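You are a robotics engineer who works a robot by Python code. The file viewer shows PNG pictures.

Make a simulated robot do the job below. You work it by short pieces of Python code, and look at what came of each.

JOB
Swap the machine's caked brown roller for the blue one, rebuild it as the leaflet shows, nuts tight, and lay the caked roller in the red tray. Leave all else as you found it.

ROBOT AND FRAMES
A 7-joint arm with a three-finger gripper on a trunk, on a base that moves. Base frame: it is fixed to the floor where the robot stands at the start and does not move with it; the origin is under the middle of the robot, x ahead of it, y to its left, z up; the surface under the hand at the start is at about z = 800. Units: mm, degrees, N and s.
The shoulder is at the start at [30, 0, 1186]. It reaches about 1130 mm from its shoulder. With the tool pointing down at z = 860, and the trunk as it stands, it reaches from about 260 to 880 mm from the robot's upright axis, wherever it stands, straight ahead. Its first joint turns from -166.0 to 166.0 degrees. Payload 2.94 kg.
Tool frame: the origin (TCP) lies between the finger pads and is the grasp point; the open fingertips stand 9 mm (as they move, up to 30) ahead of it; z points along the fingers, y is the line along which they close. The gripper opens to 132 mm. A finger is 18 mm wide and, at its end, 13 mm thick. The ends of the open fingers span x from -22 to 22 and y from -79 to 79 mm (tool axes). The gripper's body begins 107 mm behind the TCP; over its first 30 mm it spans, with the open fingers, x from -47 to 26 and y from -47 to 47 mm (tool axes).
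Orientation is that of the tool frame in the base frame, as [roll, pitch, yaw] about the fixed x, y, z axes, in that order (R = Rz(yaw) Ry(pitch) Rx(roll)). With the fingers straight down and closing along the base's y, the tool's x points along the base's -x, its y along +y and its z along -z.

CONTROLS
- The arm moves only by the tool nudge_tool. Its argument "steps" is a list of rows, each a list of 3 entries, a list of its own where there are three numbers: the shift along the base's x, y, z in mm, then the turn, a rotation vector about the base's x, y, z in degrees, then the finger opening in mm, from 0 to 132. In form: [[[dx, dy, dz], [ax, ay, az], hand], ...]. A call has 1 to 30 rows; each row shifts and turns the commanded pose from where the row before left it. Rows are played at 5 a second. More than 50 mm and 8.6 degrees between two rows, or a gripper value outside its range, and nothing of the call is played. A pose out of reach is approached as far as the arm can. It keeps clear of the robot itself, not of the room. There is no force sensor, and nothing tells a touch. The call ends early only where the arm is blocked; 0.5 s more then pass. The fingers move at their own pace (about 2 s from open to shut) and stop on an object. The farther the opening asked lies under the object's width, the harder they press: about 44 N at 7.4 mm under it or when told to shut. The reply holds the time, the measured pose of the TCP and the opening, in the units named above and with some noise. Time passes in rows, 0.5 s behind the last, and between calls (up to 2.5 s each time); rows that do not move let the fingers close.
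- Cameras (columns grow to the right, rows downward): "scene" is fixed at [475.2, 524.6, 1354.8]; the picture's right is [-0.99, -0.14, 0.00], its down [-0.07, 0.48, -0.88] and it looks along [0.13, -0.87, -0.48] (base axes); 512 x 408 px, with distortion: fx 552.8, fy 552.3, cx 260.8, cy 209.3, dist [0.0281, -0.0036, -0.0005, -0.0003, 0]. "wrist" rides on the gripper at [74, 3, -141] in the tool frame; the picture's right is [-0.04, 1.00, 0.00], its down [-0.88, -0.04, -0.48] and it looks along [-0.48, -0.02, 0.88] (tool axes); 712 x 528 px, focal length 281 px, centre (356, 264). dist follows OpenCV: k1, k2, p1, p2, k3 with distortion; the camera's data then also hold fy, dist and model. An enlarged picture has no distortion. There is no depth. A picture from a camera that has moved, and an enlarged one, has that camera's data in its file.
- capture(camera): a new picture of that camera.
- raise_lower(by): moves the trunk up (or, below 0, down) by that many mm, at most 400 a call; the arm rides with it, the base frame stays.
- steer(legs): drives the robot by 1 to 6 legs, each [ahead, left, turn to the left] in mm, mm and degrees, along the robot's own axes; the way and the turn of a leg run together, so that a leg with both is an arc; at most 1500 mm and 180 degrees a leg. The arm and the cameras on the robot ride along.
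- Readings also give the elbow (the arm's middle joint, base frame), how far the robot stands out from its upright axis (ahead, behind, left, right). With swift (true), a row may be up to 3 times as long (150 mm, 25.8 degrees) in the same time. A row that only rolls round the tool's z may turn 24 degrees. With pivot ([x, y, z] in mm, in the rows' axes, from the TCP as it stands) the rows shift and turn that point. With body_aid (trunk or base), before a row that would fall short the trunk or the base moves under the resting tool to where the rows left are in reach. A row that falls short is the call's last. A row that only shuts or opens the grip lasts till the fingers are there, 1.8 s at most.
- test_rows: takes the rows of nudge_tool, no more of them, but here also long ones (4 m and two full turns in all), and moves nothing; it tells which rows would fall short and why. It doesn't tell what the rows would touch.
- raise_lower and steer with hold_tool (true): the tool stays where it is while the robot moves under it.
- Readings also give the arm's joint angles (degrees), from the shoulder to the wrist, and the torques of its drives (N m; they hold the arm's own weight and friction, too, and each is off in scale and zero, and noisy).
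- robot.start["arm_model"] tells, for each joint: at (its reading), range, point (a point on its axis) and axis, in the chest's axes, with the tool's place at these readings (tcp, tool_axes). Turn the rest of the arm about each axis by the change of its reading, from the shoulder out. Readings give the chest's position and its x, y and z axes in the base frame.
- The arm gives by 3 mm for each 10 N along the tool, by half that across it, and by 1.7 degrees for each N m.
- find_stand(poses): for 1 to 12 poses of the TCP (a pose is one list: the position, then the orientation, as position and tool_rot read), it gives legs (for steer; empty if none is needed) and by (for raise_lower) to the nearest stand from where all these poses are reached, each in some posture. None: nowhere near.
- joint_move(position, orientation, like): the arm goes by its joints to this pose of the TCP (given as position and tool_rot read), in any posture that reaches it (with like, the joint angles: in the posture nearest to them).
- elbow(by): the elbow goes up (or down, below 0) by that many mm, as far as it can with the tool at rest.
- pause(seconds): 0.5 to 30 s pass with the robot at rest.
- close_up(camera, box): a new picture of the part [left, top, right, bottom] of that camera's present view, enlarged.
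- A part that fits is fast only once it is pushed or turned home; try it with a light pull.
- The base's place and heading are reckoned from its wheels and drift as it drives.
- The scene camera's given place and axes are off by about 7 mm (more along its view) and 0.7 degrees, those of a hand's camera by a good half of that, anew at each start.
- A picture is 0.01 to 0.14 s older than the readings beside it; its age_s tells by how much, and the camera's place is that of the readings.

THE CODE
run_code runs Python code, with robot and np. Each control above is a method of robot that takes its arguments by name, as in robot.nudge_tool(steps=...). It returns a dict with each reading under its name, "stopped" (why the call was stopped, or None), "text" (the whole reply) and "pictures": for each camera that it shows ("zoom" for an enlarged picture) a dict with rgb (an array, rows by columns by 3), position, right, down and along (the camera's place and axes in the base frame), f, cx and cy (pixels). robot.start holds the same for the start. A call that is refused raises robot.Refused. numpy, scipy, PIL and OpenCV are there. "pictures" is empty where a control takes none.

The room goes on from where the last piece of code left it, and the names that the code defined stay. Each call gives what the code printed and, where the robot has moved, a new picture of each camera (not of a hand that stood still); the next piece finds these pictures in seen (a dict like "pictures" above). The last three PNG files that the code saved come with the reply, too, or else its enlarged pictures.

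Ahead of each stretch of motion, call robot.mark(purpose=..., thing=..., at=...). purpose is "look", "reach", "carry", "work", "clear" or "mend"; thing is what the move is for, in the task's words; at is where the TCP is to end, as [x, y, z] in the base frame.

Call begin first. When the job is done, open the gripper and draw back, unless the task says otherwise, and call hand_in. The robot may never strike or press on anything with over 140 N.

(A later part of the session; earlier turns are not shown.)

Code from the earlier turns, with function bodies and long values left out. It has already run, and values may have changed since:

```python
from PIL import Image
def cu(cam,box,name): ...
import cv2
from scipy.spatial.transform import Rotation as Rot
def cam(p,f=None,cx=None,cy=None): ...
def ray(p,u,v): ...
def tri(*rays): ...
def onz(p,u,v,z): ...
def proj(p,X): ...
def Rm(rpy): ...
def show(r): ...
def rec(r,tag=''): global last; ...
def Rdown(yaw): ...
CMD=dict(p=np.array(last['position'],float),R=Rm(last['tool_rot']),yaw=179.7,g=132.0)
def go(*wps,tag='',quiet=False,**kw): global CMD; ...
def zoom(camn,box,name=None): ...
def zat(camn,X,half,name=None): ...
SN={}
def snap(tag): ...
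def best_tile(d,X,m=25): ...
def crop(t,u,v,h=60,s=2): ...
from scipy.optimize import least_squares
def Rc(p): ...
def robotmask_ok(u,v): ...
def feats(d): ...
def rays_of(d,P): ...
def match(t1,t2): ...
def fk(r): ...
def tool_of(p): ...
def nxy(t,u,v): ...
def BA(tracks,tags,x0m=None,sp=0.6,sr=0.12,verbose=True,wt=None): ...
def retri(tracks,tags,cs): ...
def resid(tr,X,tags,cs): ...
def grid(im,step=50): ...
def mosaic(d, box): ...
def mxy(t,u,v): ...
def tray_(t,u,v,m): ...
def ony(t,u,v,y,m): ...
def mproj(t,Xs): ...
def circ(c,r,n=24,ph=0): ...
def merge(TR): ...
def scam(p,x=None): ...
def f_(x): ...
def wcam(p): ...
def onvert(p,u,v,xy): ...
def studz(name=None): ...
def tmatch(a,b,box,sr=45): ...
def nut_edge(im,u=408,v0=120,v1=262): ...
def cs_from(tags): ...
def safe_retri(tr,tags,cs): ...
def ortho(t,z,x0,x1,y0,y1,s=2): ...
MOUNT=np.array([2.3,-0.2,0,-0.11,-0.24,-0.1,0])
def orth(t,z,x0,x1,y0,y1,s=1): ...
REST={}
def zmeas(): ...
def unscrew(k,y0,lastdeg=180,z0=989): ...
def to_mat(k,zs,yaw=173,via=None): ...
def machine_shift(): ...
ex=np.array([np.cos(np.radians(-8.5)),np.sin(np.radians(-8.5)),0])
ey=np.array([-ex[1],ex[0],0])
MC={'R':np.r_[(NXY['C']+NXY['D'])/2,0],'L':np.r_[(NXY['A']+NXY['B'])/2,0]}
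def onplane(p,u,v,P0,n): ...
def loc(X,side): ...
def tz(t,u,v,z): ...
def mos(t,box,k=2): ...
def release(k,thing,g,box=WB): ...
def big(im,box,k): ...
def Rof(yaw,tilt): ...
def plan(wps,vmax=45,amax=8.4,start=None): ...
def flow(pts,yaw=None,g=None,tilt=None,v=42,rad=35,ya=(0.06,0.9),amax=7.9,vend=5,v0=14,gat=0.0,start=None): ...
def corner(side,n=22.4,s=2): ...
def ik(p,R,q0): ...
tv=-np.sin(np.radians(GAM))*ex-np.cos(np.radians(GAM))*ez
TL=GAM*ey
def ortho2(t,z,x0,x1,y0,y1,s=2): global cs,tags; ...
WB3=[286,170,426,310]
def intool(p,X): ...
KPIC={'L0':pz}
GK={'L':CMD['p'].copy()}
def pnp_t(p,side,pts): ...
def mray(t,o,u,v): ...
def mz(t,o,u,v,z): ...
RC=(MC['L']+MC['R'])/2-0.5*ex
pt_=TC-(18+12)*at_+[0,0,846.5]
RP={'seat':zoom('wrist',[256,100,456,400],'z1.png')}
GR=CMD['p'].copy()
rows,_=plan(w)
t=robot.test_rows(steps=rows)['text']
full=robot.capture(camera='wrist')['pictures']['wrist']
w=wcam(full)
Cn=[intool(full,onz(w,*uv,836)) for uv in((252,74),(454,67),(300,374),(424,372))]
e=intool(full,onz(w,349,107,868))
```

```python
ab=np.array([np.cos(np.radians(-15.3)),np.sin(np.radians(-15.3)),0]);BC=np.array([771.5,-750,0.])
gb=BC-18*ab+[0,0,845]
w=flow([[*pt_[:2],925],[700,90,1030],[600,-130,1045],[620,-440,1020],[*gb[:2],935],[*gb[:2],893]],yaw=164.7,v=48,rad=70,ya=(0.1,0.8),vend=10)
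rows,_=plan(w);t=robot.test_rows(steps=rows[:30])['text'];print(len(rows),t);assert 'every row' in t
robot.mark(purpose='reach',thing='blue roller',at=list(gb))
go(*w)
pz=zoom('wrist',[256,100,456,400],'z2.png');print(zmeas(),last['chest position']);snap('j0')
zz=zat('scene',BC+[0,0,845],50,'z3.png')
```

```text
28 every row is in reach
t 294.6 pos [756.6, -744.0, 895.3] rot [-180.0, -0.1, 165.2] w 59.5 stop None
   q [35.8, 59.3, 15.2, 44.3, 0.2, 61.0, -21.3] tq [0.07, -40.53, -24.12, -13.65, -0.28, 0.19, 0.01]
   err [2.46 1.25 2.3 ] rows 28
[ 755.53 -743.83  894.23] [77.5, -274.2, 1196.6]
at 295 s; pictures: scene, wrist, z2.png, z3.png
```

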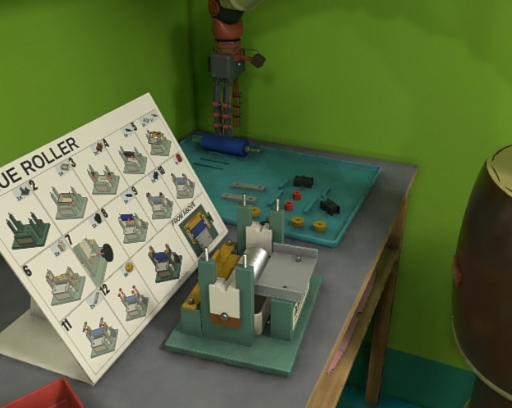

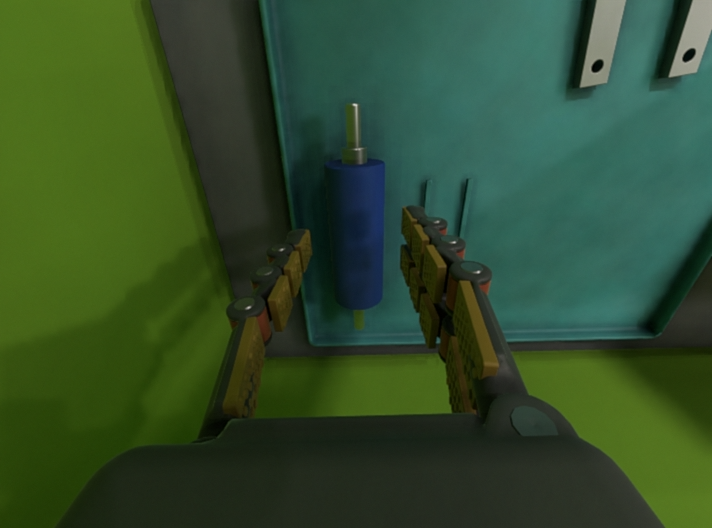

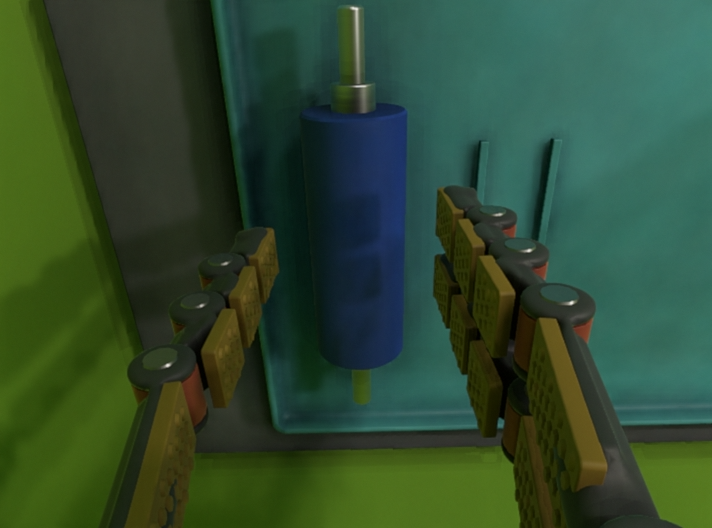

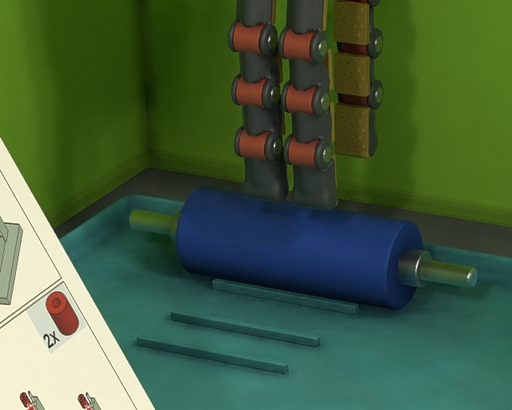

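```python
def roller_fit(p,ends,edges,L=None,R=None,zfix=None,x0=(-18,0,21,0,0)):
    # params: centre x,y,z in tool frame, yaw, pitch(deg)
    def f(x):
        c=np.array(x[:3]);a=Rot.from_euler('zy',x[3:5],degrees=True).apply([1,0,0]);L_=x[5] if L is None else L;R_=x[6] if R is None else R;r=[]
        for s,uv in zip((1,-1),ends):
            o,d=tray_(p,*uv,MOUNT);d=d/np.linalg.norm(d);r+=list(np.cross(c+s*a*L_/2-o,d))
        for uv in edges:
            o,d=tray_(p,*uv,MOUNT);n=np.cross(a,d);n/=np.linalg.norm(n);r.append(abs((o-c)@n)-R_)
        r.append(x[4]*0.5)
        if zfix is not None: r.append((x[2]-zfix)*3)
        r+=[(x[5]-190)*1e-3,(x[6]-22)*1e-3]
        return r
    s=least_squares(f,list(x0)+[190,22]);return s.x,np.round(s.fun,2)
print(roller_fit(RP['up'],[(343.5,12),(365,478)],[(283,155),(418,150),(313,420),(413,418)],zfix=21.4))
Image.fromarray(np.hstack([big(RP['up']['rgb'],(260,0,440,500),2),big(pz['rgb'],(260,0,440,500),2)])).save('z1.png')
print(roller_fit(pz,[(349.5,8),(362,403)],[(302.5,122),(407,118),(319.5,345),(402.5,345)],zfix=70.5))
```

```text
(array([-18.97,   0.19,  21.4 ,  -0.02,   0.08, 193.23,  21.76]), array([ 0.12, -0.  , -0.  ,  0.15, -0.  ,  0.18,  0.  ,  0.08, -0.18,  0.1 ,  0.04, -0.  ,  0.  , -0.  ]))
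(array([-16.63,   0.72,  70.5 ,   0.67,  -0.05, 192.03,  21.45]), array([ 0.45,  0.01, -0.01,  0.22,  0.  ,  0.2 , -0.29,  0.22, -0.09,  0.16, -0.03, -0.  ,  0.  , -0.  ]))
at 295 s; pictures: z1.png
```

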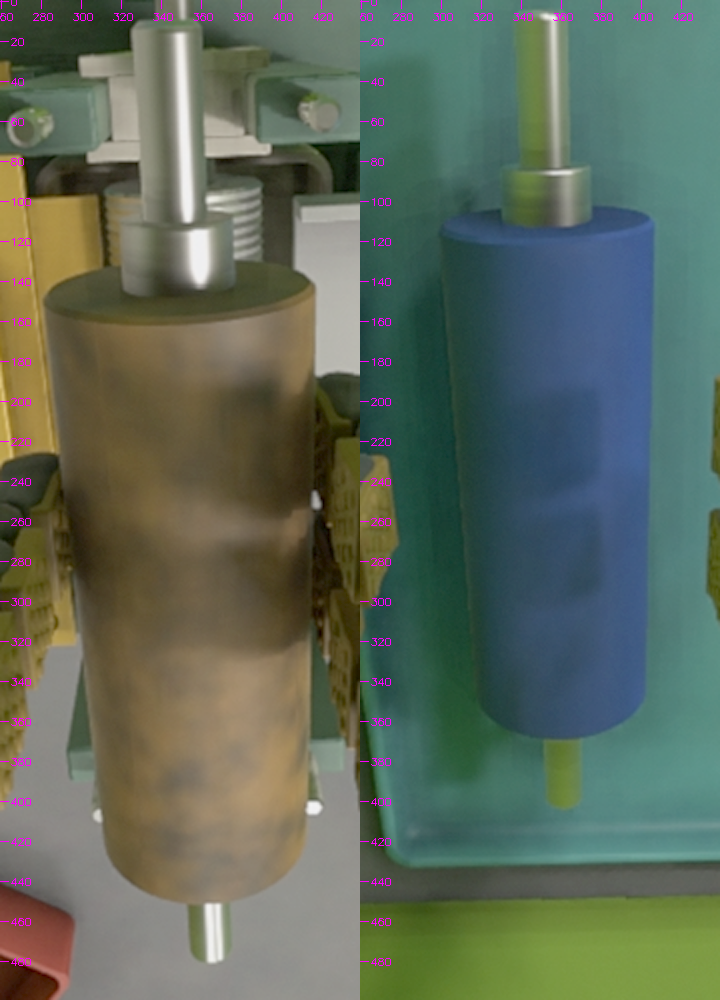

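```python
yt=np.array([np.sin(np.radians(164.7)),-np.cos(np.radians(164.7)),0])
tgt=CMD['p']-1.7*ab+0.5*yt-[0,0,50]
go(dict(p=tgt+[0,0,25],yaw=164.05,g=56),dict(p=tgt+[0,0,7]),dict(p=tgt),dict(g=33))
RB=[256,100,456,400]
RP['b0']=zoom('wrist',RB,'z1.png');print(zmeas())
assert 41<last['gripper_width']<45
robot.mark(purpose='carry',thing='blue roller',at=list(GR))
w=flow([[*tgt[:2],925],[640,-450,1030],[*GR[:2],1035],[*GR[:2],1005]],yaw=261.2,v=42,rad=50,ya=(0.15,0.85),vend=8)
rows,_=plan(w);t=robot.test_rows(steps=rows[:30])['text'];print(len(rows),t);assert 'every row' in t
go(*w)
RP['b1']=zoom('wrist',RB,'z2.png');print(zmeas(),last['chest position']);snap('j1')
zz=zat('scene',RC+[0,0,950],75,'z3.png')
```

```text
t 296.9 pos [753.9, -744.1, 843.2] rot [179.8, -0.2, 164.2] w 43.1 stop None
   q [35.8, 63.1, 15.9, 42.8, 0.2, 58.1, -20.3] tq [-0.15, -43.37, -24.14, -12.91, -0.32, -0.54, -0.04]
   err [1.27 0.22 0.2 ] rows 4
[ 753.35 -743.22  842.77]
20 every row is in reach
t 302.0 pos [607.4, -152.1, 1005.6] rot [-179.9, -0.3, -98.5] w 43.1 stop None
   q [-13.3, 7.0, 34.1, 96.3, -0.3, 42.5, -68.2] tq [-0.77, -24.16, -21.09, -11.95, -0.41, 0.18, 0.03]
   err [-0.05  0.52  0.6 ] rows 20
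[ 608.09 -152.27 1005.48] [75.2, -268.2, 1189.0]
at 302 s; pictures: scene, wrist, z1.png, z2.png, z3.png
```

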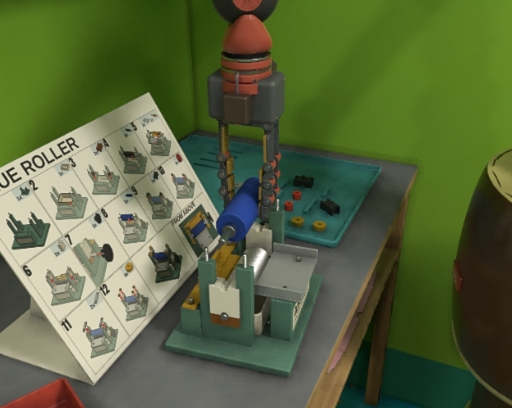

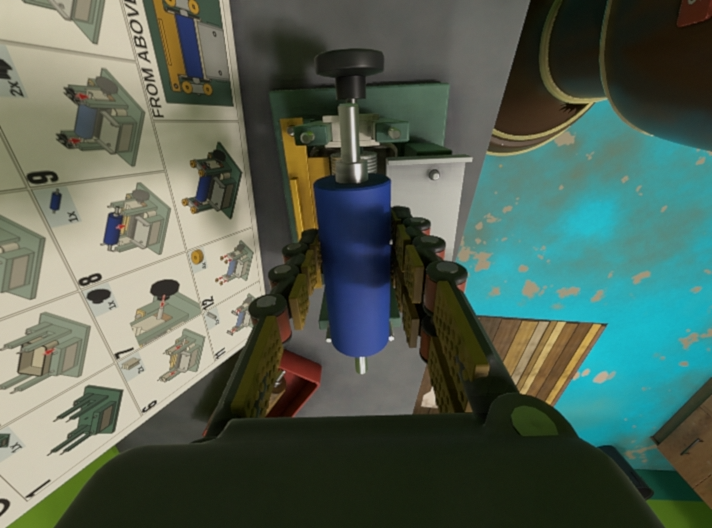

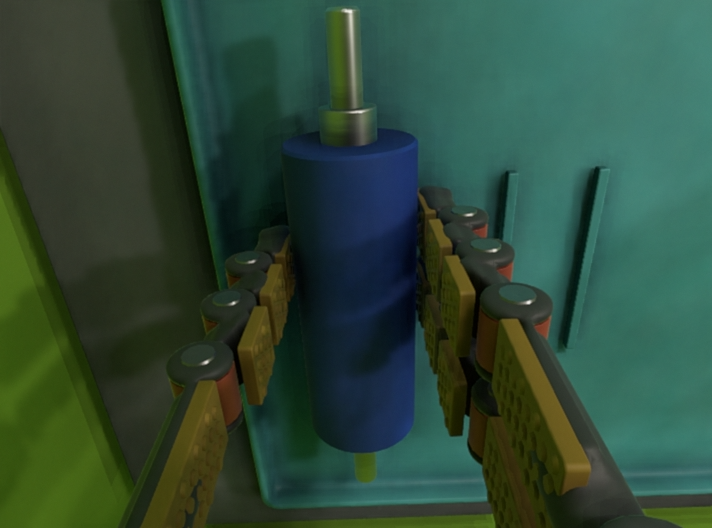

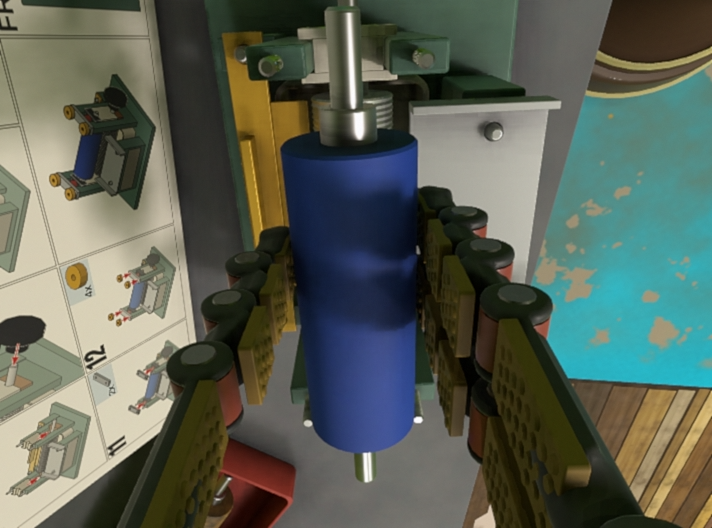

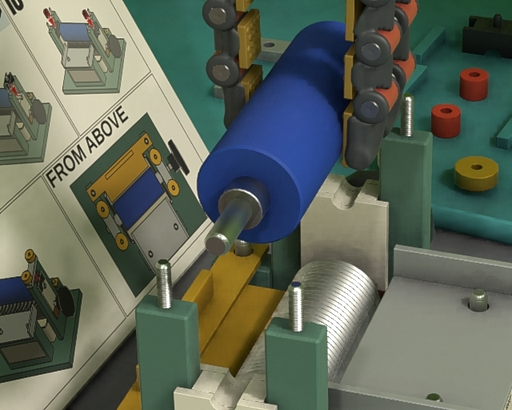

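```python
for box in((315,0,380,40),(310,95,390,165),(335,435,395,490)):
    a=cv2.GaussianBlur(RP['up']['rgb'],(0,0),0.5);print(tmatch(RP['up']['rgb'],RP['b1']['rgb'],box,sr=10))
xb,_=roller_fit(RP['b1'],[(342.5,8.5),(366,480)],[(281.5,152),(418,146),(313,420),(413.5,418)],L=193.23,R=21.76);print(xb,_)
S1=GR+1.0*ey
go(dict(p=S1+[0,0,50]),dict(p=S1+[0,0,28]),dict(p=S1+[0,0,16]),dict(p=S1+[0,0,11]))
RP['b2']=zoom('wrist',RB);print(zmeas())
Image.fromarray(np.hstack([big(RP['seat']['rgb'],(180,0,520,180),2),big(RP['b2']['rgb'],(180,0,520,180),2)])).save('z1.png')
pz=zoom('wrist',[296,110,416,199],'z2.png')
zz=zat('scene',MC['L']+[0,-5,925],42,'z3.png')
```

```text
(array([-0.78,  0.  ]), 0.939459502696991)
(array([-0.67, -1.99], dtype=float32), 0.9449087381362915)
(array([0.54, 1.04], dtype=float32), 0.9783209562301636)
[-18.14   0.22  19.82  -0.2   -0.06 190.    22.  ] [ 0.06  0.03 -0.    0.07 -0.05  0.08  0.    0.04 -0.23 -0.1  -0.03  0.    0.  ]
t 303.4 pos [609.8, -151.8, 944.8] rot [-179.9, -0.4, -98.5] w 43.1 stop None
   q [-13.4, 11.4, 37.3, 95.2, -0.4, 35.9, -68.0] tq [-0.31, -26.59, -20.8, -10.04, -0.24, 0.1, 0.05]
   err [ 2.2  -0.16  1.8 ] rows 4
[ 609.45 -151.9   943.48]
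at 303 s; pictures: scene, wrist, z1.png, z2.png, z3.png
```

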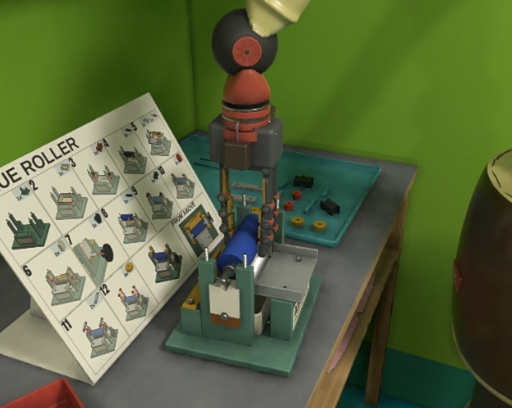

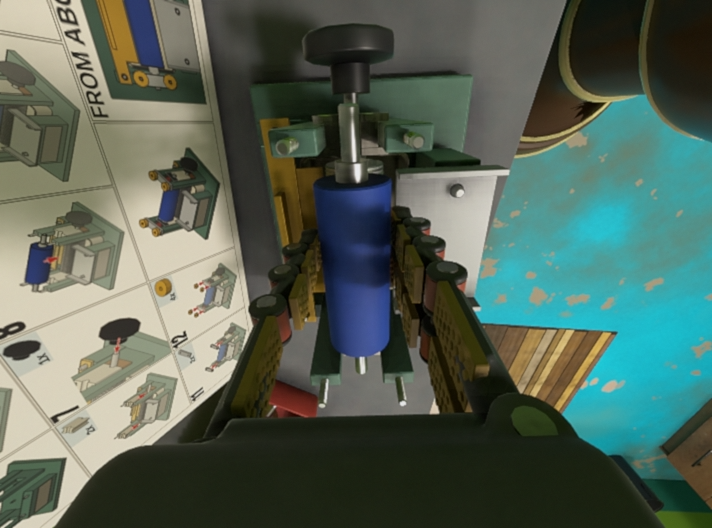

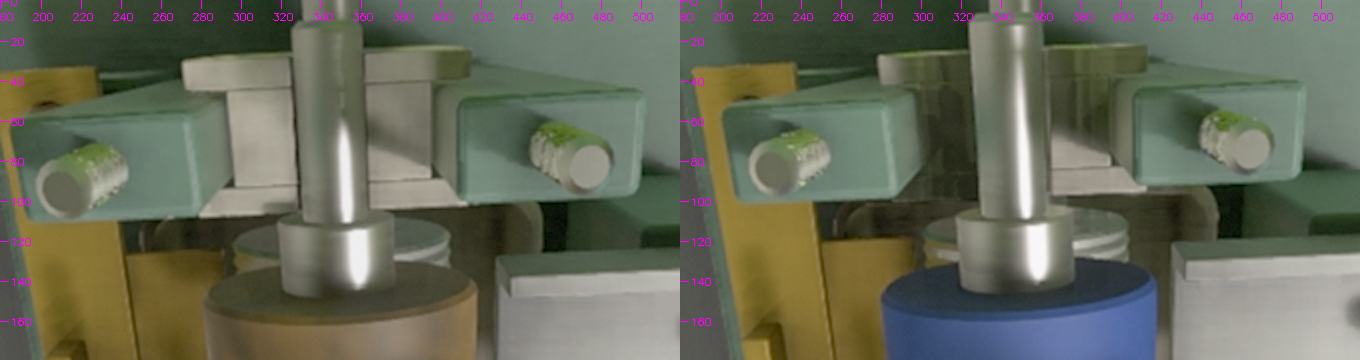

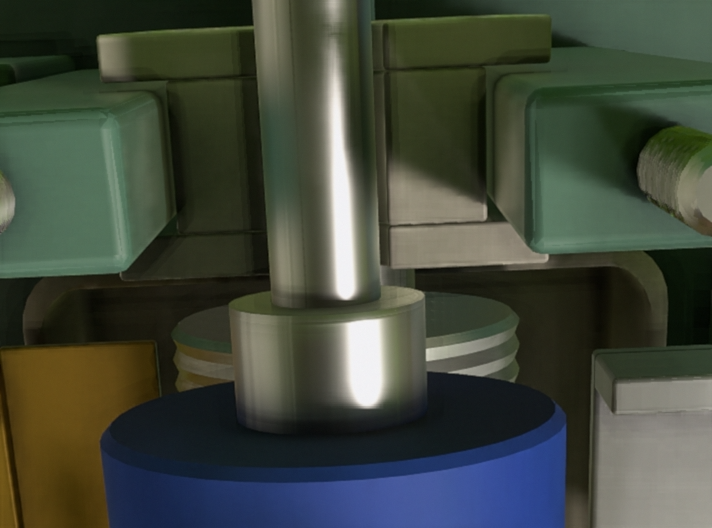

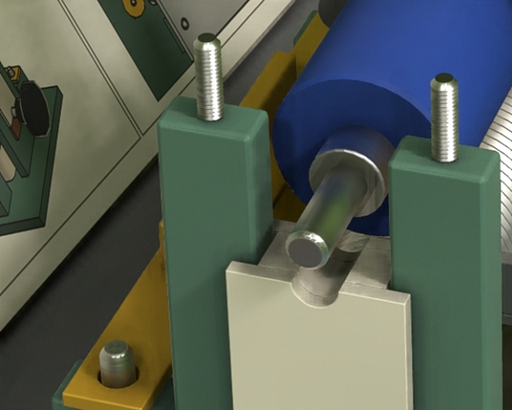

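```python
a,b=tz(pz,121,279,32.5),tz(pz,549,263,32.5);col=tz(pz,327,302,19.8);print(a,b,(a+b)/2,'collar',col)
s=RP['seat'];a0,b0=tz(s,278,107,21.4),tz(s,413,100,21.4);print(a0,b0,(a0+b0)/2,'collar',tz(s,347.5,109,21.4))
print('studs now',tz(RP['b2'],224.5,85,-20.9),tz(RP['b2'],466,75,-20.9),'seat',tz(s,210,94,-32),tz(s,474,84,-32))
full=robot.capture(camera='wrist')['pictures']['wrist']
f0=SN['i0']['full']
z2=zoom('wrist',[296,340,436,430],'z2.png')
Image.fromarray(mos('i0',[296,340,436,430])).save('z3.png')
```

```text
[ 53.03 -20.48  32.5 ] [52.78 21.55 32.5 ] [52.91  0.54 32.5 ] collar [51.94 -0.09 19.8 ]
[ 52.64 -21.76  21.4 ] [52.97 20.32 21.4 ] [52.8  -0.72 21.4 ] collar [51.15 -0.12 21.4 ]
studs now [ 63.9  -26.81 -20.9 ] [ 63.74  27.68 -20.9 ] seat [ 63.4  -27.33 -32.  ] [ 63.09  27.18 -32.  ]
at 303 s; pictures: z2.png, z3.png
```

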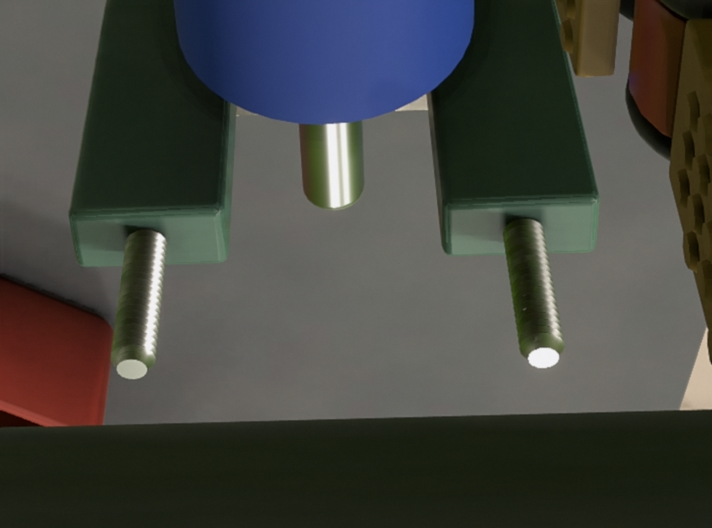

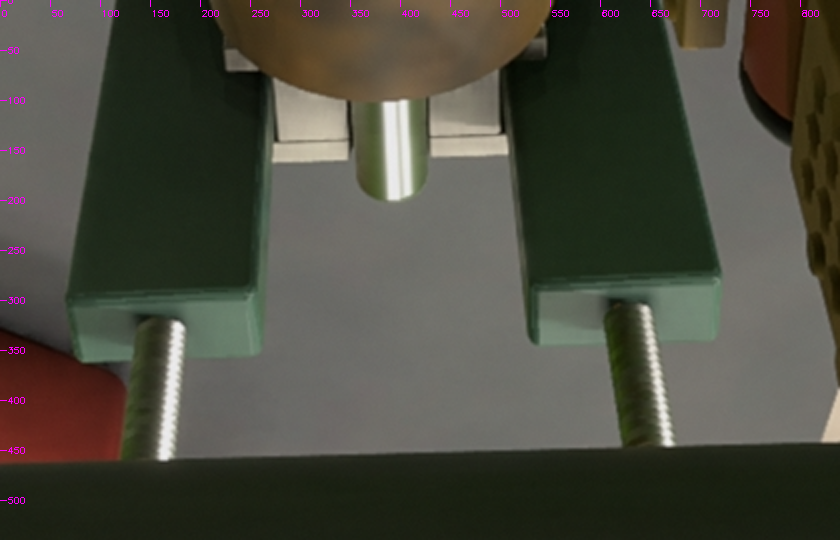

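```python
S2=S1-0.8*ex+0.3*ey
go(dict(p=S2+[0,0,6]),dict(p=S2+[0,0,1.5]),dict(p=S2+[0,0,-1.6]))
RP['b3']=zoom('wrist',RB);print(zmeas())
za=zat('scene',MC['L']+[0,-5,925],42)
assert zmeas()[2]<932.5
robot.mark(purpose='clear',thing='blue roller',at=[*S2[:2],1020])
go(dict(g=58))
RP['b4']=zoom('wrist',RB);print(zmeas())
Image.fromarray(np.hstack([big(RP['b3']['rgb'],(180,0,520,180),2),big(RP['b4']['rgb'],(180,0,520,180),2)])).save('z1.png')
zz=zat('scene',MC['L']+[0,-5,925],42);Image.fromarray(np.hstack([za['rgb'],zz['rgb']])).save('z3.png')
```

```text
t 304.3 pos [608.5, -150.5, 931.8] rot [-179.9, -0.3, -98.6] w 43.1 stop None
   q [-13.5, 12.4, 38.0, 95.0, -0.3, 34.4, -68.0] tq [-1.55, -24.57, -19.79, -10.35, -0.08, 0.32, -0.04]
   err [1.65 0.72 1.4 ] rows 3
[ 608.56 -150.28  931.34]
t 305.3 pos [607.0, -151.0, 931.0] rot [-179.9, -0.3, -98.6] w 57.4 stop None
   q [-13.5, 12.6, 38.0, 94.9, -0.3, 34.5, -68.0] tq [-0.83, -24.4, -18.76, -8.86, -0.37, 0.13, 0.07]
   err [0.15 0.22 0.6 ] rows 1
[ 607.84 -150.66  931.37]
at 305 s; pictures: scene, wrist, z1.png, z3.png
```

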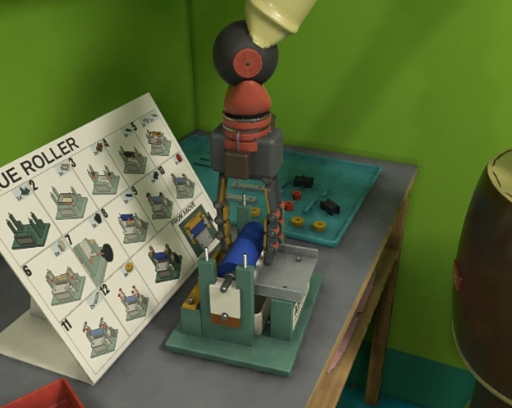

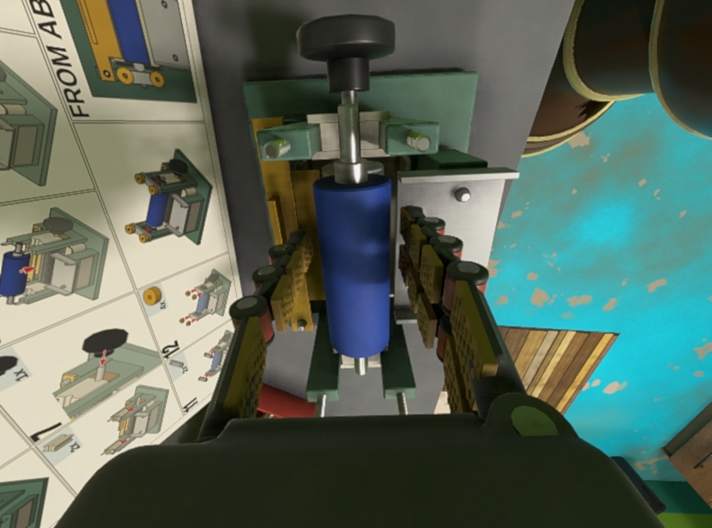

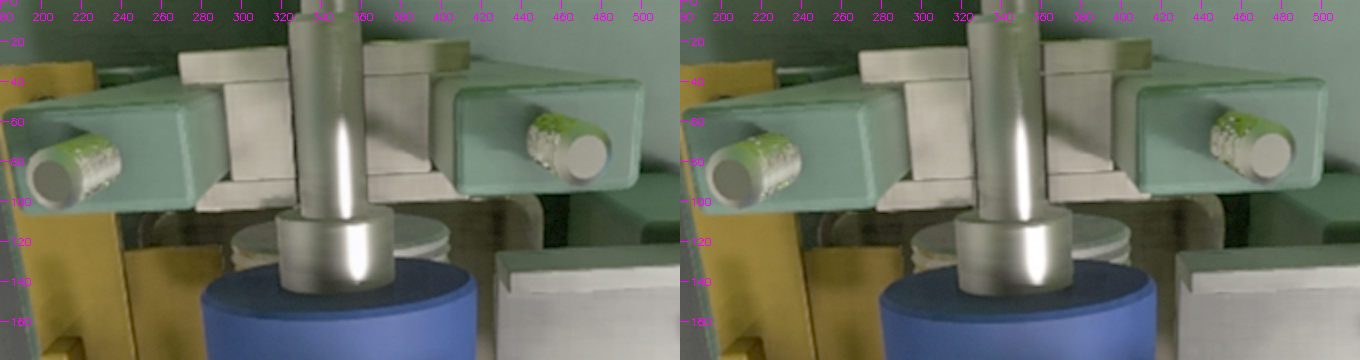

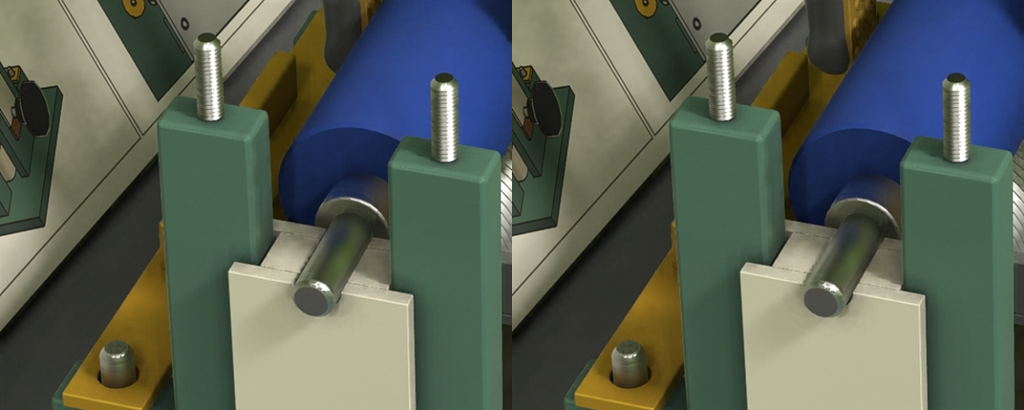

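```python
k=REST['kR'];pk=k['cmd']-[0,0,0.5]
w=flow([[*CMD['p'][:2],1030],[545,-320,1030],[*pk[:2],915],pk],yaw=k['yaw'],tilt=k['tilt'],g=31,gat=0.35,ya=(0.25,0.8),v=40)
rows,_=plan(w);t=robot.test_rows(steps=rows[:30])['text'];print(len(rows),t);assert 'every row' in t
robot.mark(purpose='reach',thing='black block',at=list(pk))
go(*w)
pz=zoom('wrist',WB3);print(zmeas(),k['meas'])
print(tmatch(k['held']['rgb'],pz['rgb'],(290,60,400,262)),tmatch(k['pic']['rgb'],pz['rgb'],(270,60,410,262)))
Image.fromarray(np.hstack([k['held']['rgb'],pz['rgb']])).save('z1.png')
```

```text
16 every row is in reach
t 309.7 pos [483.6, -467.3, 842.3] rot [179.8, 28.3, -53.6] w 30.0 stop None
   q [33.0, 27.2, 40.5, 86.3, 11.6, 53.1, -169.0] tq [-0.2, -27.52, -17.44, -6.79, -0.04, 1.12, 0.01]
   err [1.12 1.84 0.1 ] rows 16
[ 483.9  -467.45  841.92] [ 484.05 -467.79  842.65]
(array([-4.41, -3.93], dtype=float32), 0.9188467860221863) (array([-2.97,  0.72], dtype=float32), 0.9963669776916504)
at 310 s; pictures: scene, wrist, z1.png
```

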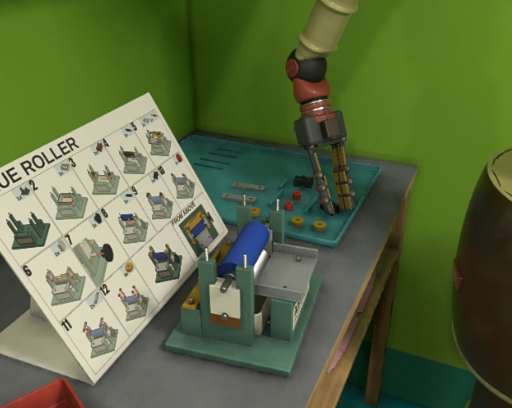

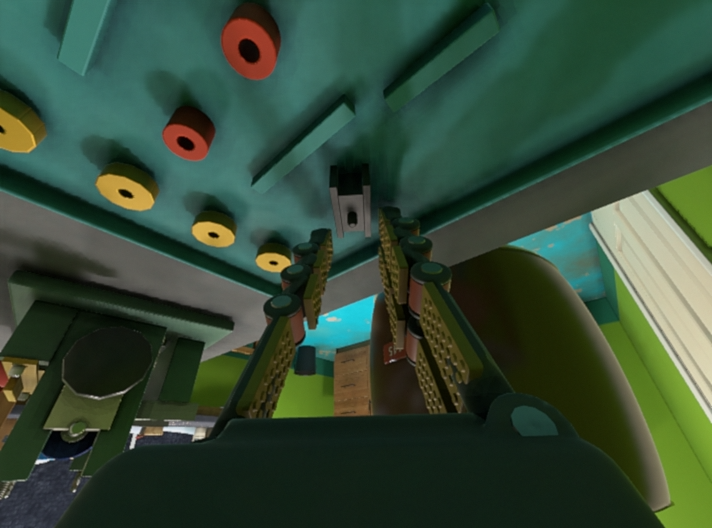

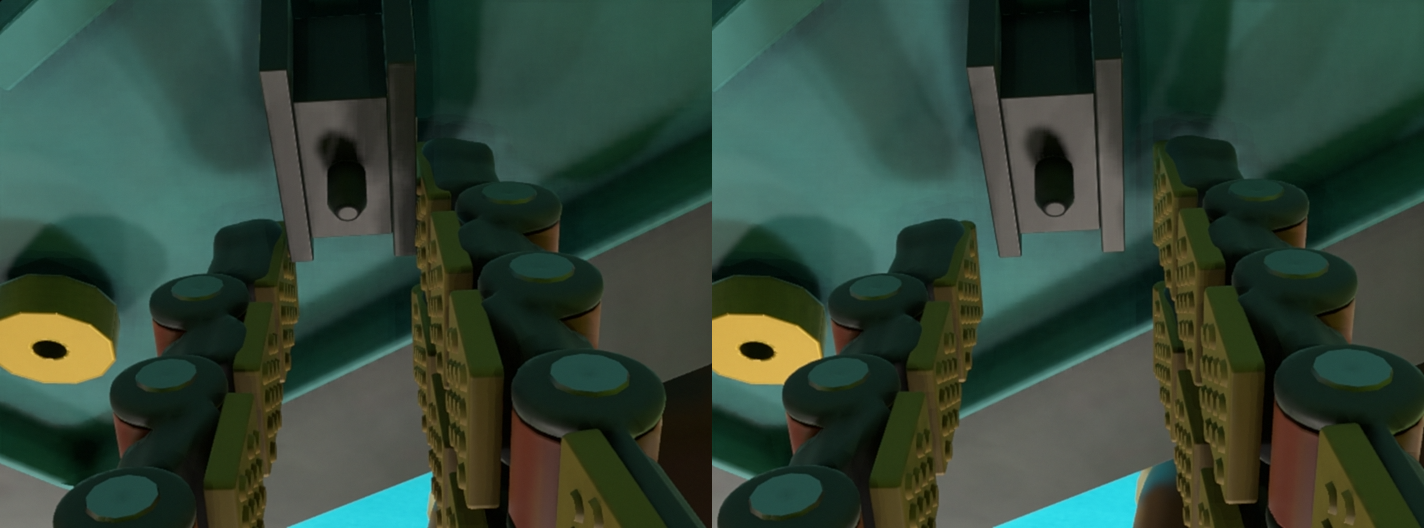

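```python
Rk=Rof(CMD['yaw'],CMD['tilt'])
go(dict(p=CMD['p']-0.7*Rk[:,1]-[0,0,0.7]),dict(g=12))
KPIC['R2']=zoom('wrist',WB3);print(tmatch(k['held']['rgb'],KPIC['R2']['rgb'],(290,60,400,262)))
assert 20<last['gripper_width']<22.5
hv=GK['R']+[0,0,38]
robot.mark(purpose='carry',thing='black block',at=list(GK['R']))
w=flow([[*CMD['p'][:2],910],[545,-320,1030],[*hv[:2],1030],hv],yaw=351.2,tilt=TL,ya=(0.3,0.78),v=36,vend=4,rad=25)
rows,_=plan(w);t=robot.test_rows(steps=rows[:30])['text'];print(len(rows),t);assert 'every row' in t
go(*w)
pz=zoom('wrist',[296,120,416,280],'z2.png');print(zmeas());KPIC['R3']=zoom('wrist',WB3,'z1.png')
zz=zat('scene',MC['R']+[-5,0,955],42,'z3.png')
```

```text
t 311.0 pos [485.0, -467.7, 841.9] rot [-179.7, 28.1, -53.3] w 21.0 stop None
   q [33.1, 27.1, 40.6, 86.4, 12.0, 52.8, -169.5] tq [-0.31, -26.62, -17.58, -6.5, -0.11, 1.19, 0.05]
   err [1.95 1.02 0.4 ] rows 2
(array([ 0.18, -0.37], dtype=float32), 0.9901723265647888)
14 every row is in reach
t 315.1 pos [582.0, -210.9, 990.4] rot [179.7, 27.8, -8.7] w 21.0 stop None
   q [-4.1, 21.5, 31.4, 83.2, 5.9, 71.1, -170.8] tq [-0.39, -27.89, -19.27, -9.61, -0.19, 1.22, 0.04]
   err [0.09 0.96 0.4 ] rows 14
[ 583.03 -211.1   990.27]
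at 315 s; pictures: scene, wrist, z2.png, z1.png, z3.png
```

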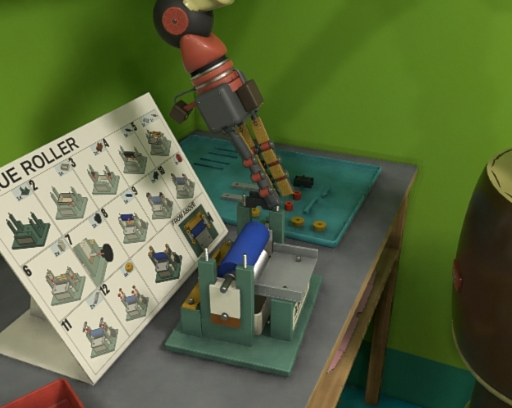

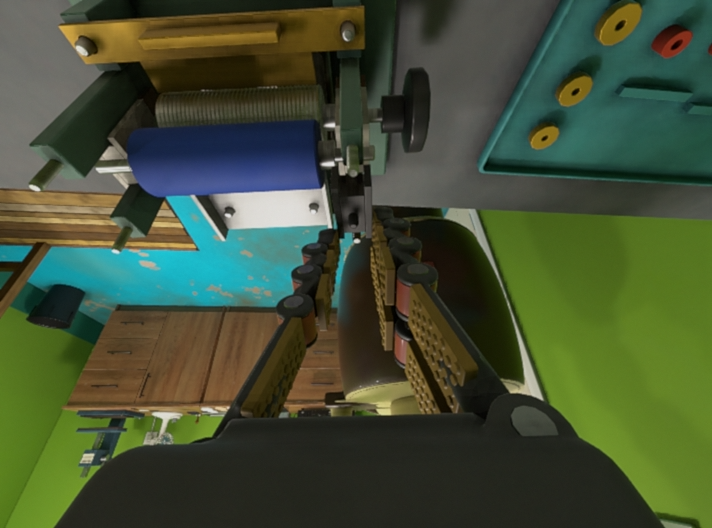

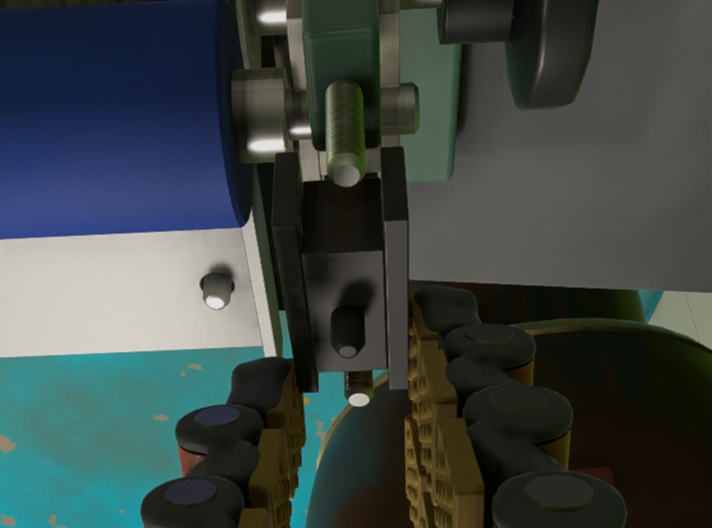

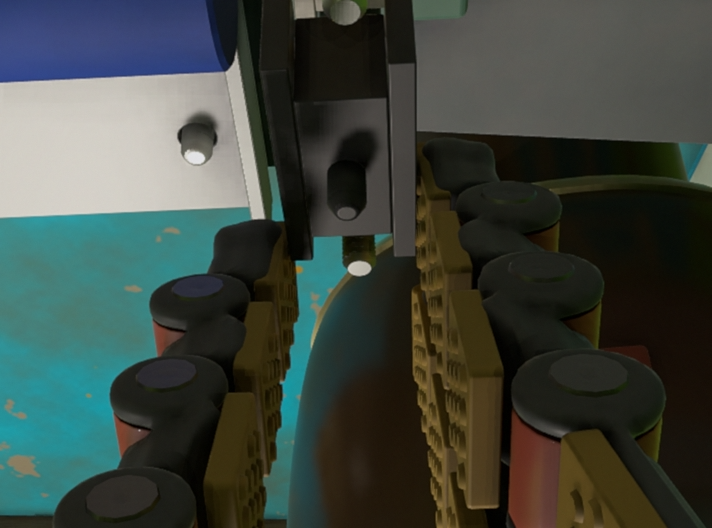

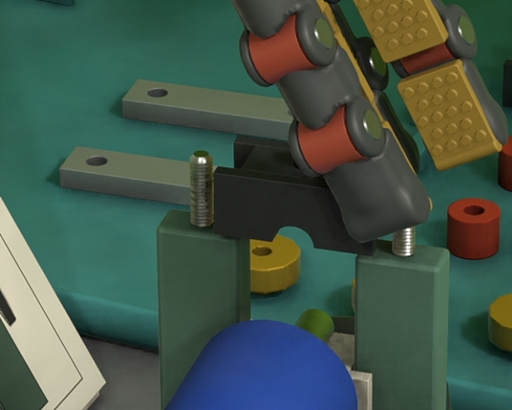

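```python
c=scam(zz)
Image.fromarray(big(zz['rgb'],(150,120,450,290),4)).save('z1.png')
print([loc(onplane(c,*uv,MC['R']+ey*10.5,ey),'R') for uv in((214,177),(216,235),(281,244),(314,248),(361,256))])
print([loc(onplane(c,*uv,MC['R'],ey),'R') for uv in((201,155),(402,253),(203,222))])
xm,r1=pnp_t(pz,'R',[((27,0,964.4),(347,176)),((-27,0,964.4),(359,399)),((38,6,944),(304,33)),((38,-6,944),(378,29)),((16,6,944),(311,150)),((16,-6,944),(381,147))])
xk,r2=pnp_t(pz,'R',[((21,10.5,967),(272,227)),((21,-10.5,967),(409,221)),((-21,10.5,967),(298,393)),((-21,-10.5,967),(409,388)),((0,0,976),(348,351.5)),((21,10.5,949),(275,154)),((21,-10.5,949),(403,147))])
print(xm,r1,xk,r2,xk-xm)
Image.fromarray(big(pz['rgb'],(250,0,450,420),2.5)).save('z2.png')
```

```text
[array([ 21.08,  10.5 , 963.94]), array([ 20.77,  10.5 , 947.17]), array([  3.3 ,  10.5 , 947.34]), array([ -5.51,  10.5 , 947.59]), array([-17.96,  10.5 , 947.27])]
[array([ 28.07,   0.  , 963.99]), array([-25.89,  -0.  , 943.85]), array([ 27.83,  -0.  , 944.41])]
[-1.7  -0.51 -0.16] [-0.7 -0.1 -0.3 -2.  -2.4 -1.1  1.6 -0.9  1.5  2.2  0.6  2. ] [-3.13  0.69 -0.82] [ 2.4 -0.8 -1.  -0.9  0.2 -0.1 -3.1  0.3  0.1  3.4  1.9 -1.4 -1.  -0.3] [-1.43  1.2  -0.65]
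at 315 s; pictures: z1.png, z2.png
```

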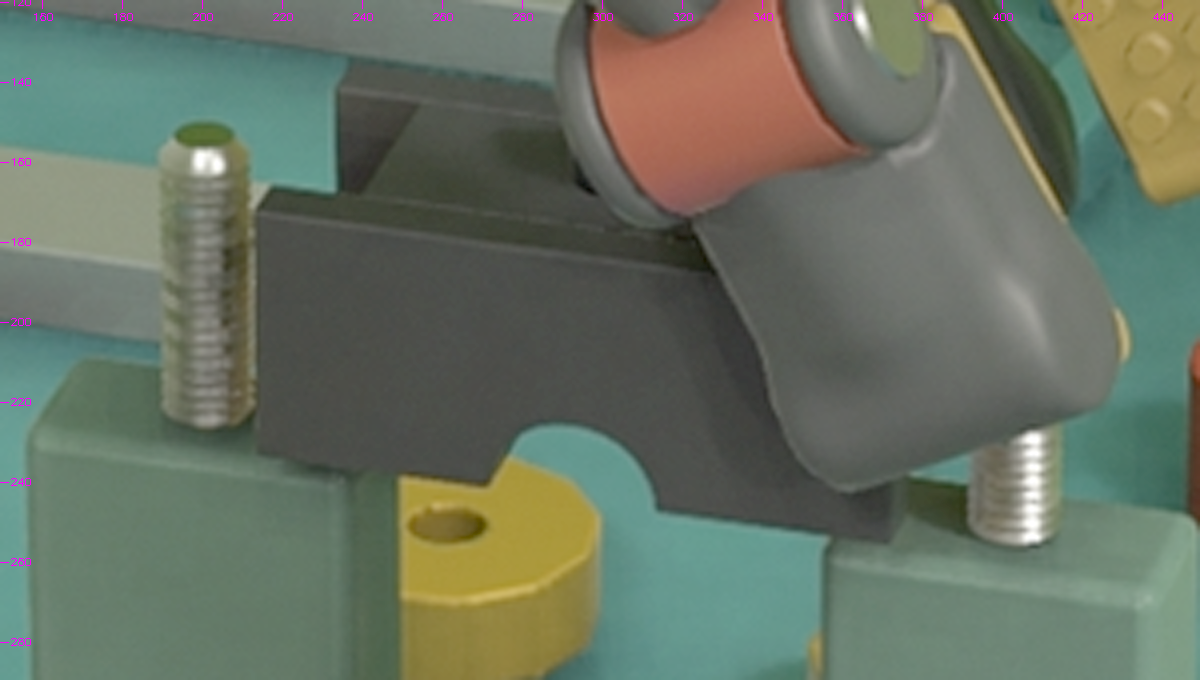

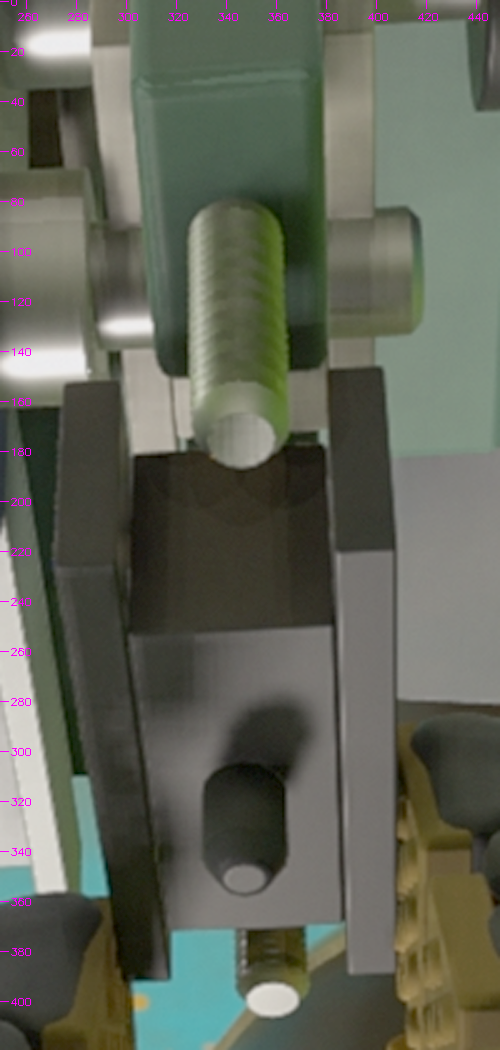

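```python
b=CMD['p']+1.0*ex-1.2*ey
go(dict(p=b+[0,0,-1]),dict(p=b+[0,0,-3]),dict(p=b+[0,0,-6]),dict(p=b+[0,0,-10]))
pz=zoom('wrist',WB3,'z2.png');print(zmeas(),tmatch(KPIC['R3']['rgb'],pz['rgb'],(262,40,415,235)))
zz=zat('scene',MC['R']+[-5,0,955],42,'z3.png')
```

```text
t 316.3 pos [583.7, -213.0, 980.5] rot [179.7, 27.8, -8.7] w 21.0 stop None
   q [-3.9, 22.3, 31.7, 82.8, 5.9, 70.4, -171.1] tq [0.51, -28.24, -19.55, -9.88, -0.25, 1.06, -0.01]
   err [0.98 0.19 0.5 ] rows 4
[ 584.74 -212.7   980.07] (array([0.02, 0.42], dtype=float32), 0.682182788848877)
at 316 s; pictures: scene, wrist, z2.png, z3.png
```

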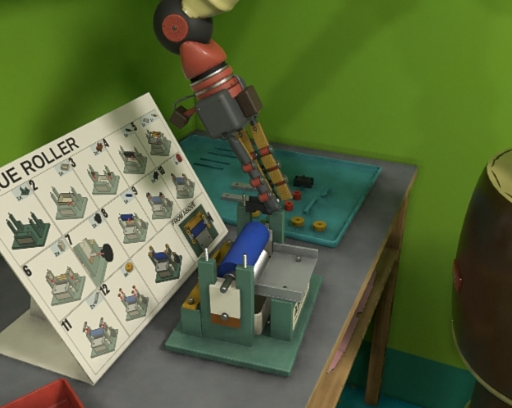

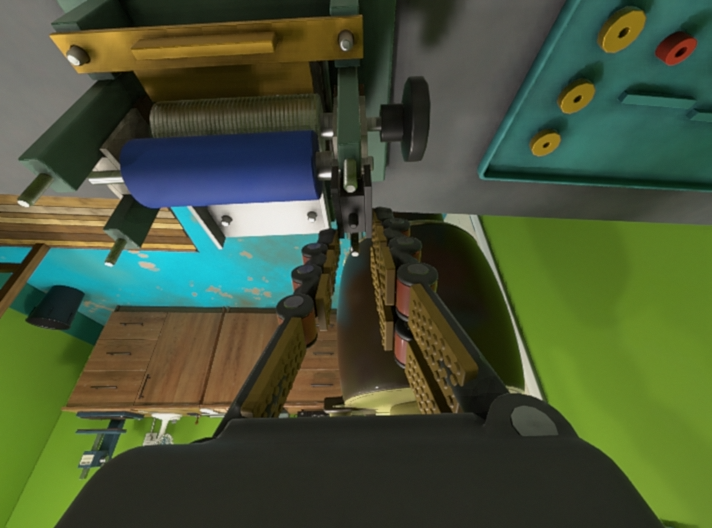

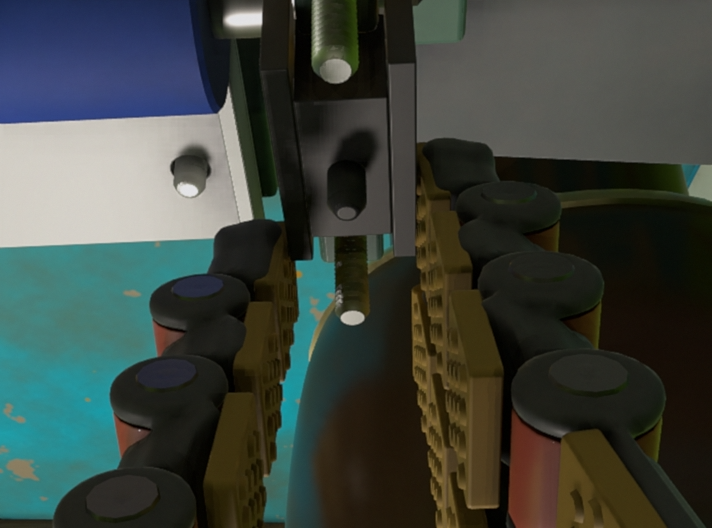

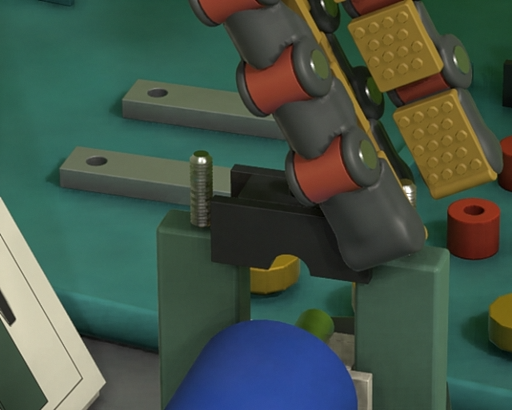

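```python
b=b+0.4*ey
z0=GK['R'][2]
go(dict(p=[*b[:2],z0+18]),dict(p=[*b[:2],z0+9]),dict(p=[*b[:2],z0+3]),dict(p=[*b[:2],z0]))
pa=zoom('wrist',WB3);print(zmeas())
za=zat('scene',MC['R']+[-5,0,930],42)
assert zmeas()[2]<954.2
robot.mark(purpose='clear',thing='black block',at=list(CMD['p']-70*tv))
go(dict(g=30))
pz=zoom('wrist',WB3);zz=zat('scene',MC['R']+[-5,0,930],42)
Image.fromarray(np.hstack([pa['rgb'],pz['rgb']])).save('z1.png');Image.fromarray(np.hstack([za['rgb'],zz['rgb']])).save('z2.png')
```

```text
t 317.5 pos [583.8, -212.2, 953.2] rot [179.7, 27.8, -8.7] w 21.0 stop None
   q [-3.9, 24.2, 32.8, 82.4, 6.0, 67.8, -171.3] tq [-0.07, -27.33, -19.29, -9.4, -0.22, 1.06, 0.08]
   err [1.02 0.6  1.2 ] rows 4
[ 583.67 -211.57  953.29]
t 318.6 pos [584.2, -212.0, 953.4] rot [179.5, 27.8, -8.7] w 30.1 stop None
   q [-4.0, 24.4, 32.8, 82.2, 5.9, 67.9, -171.2] tq [-0.17, -28.56, -19.76, -9.34, -0.2, 1.22, 0.06]
   err [1.42 0.8  1.4 ] rows 1
at 319 s; pictures: scene, wrist, z1.png, z2.png
```

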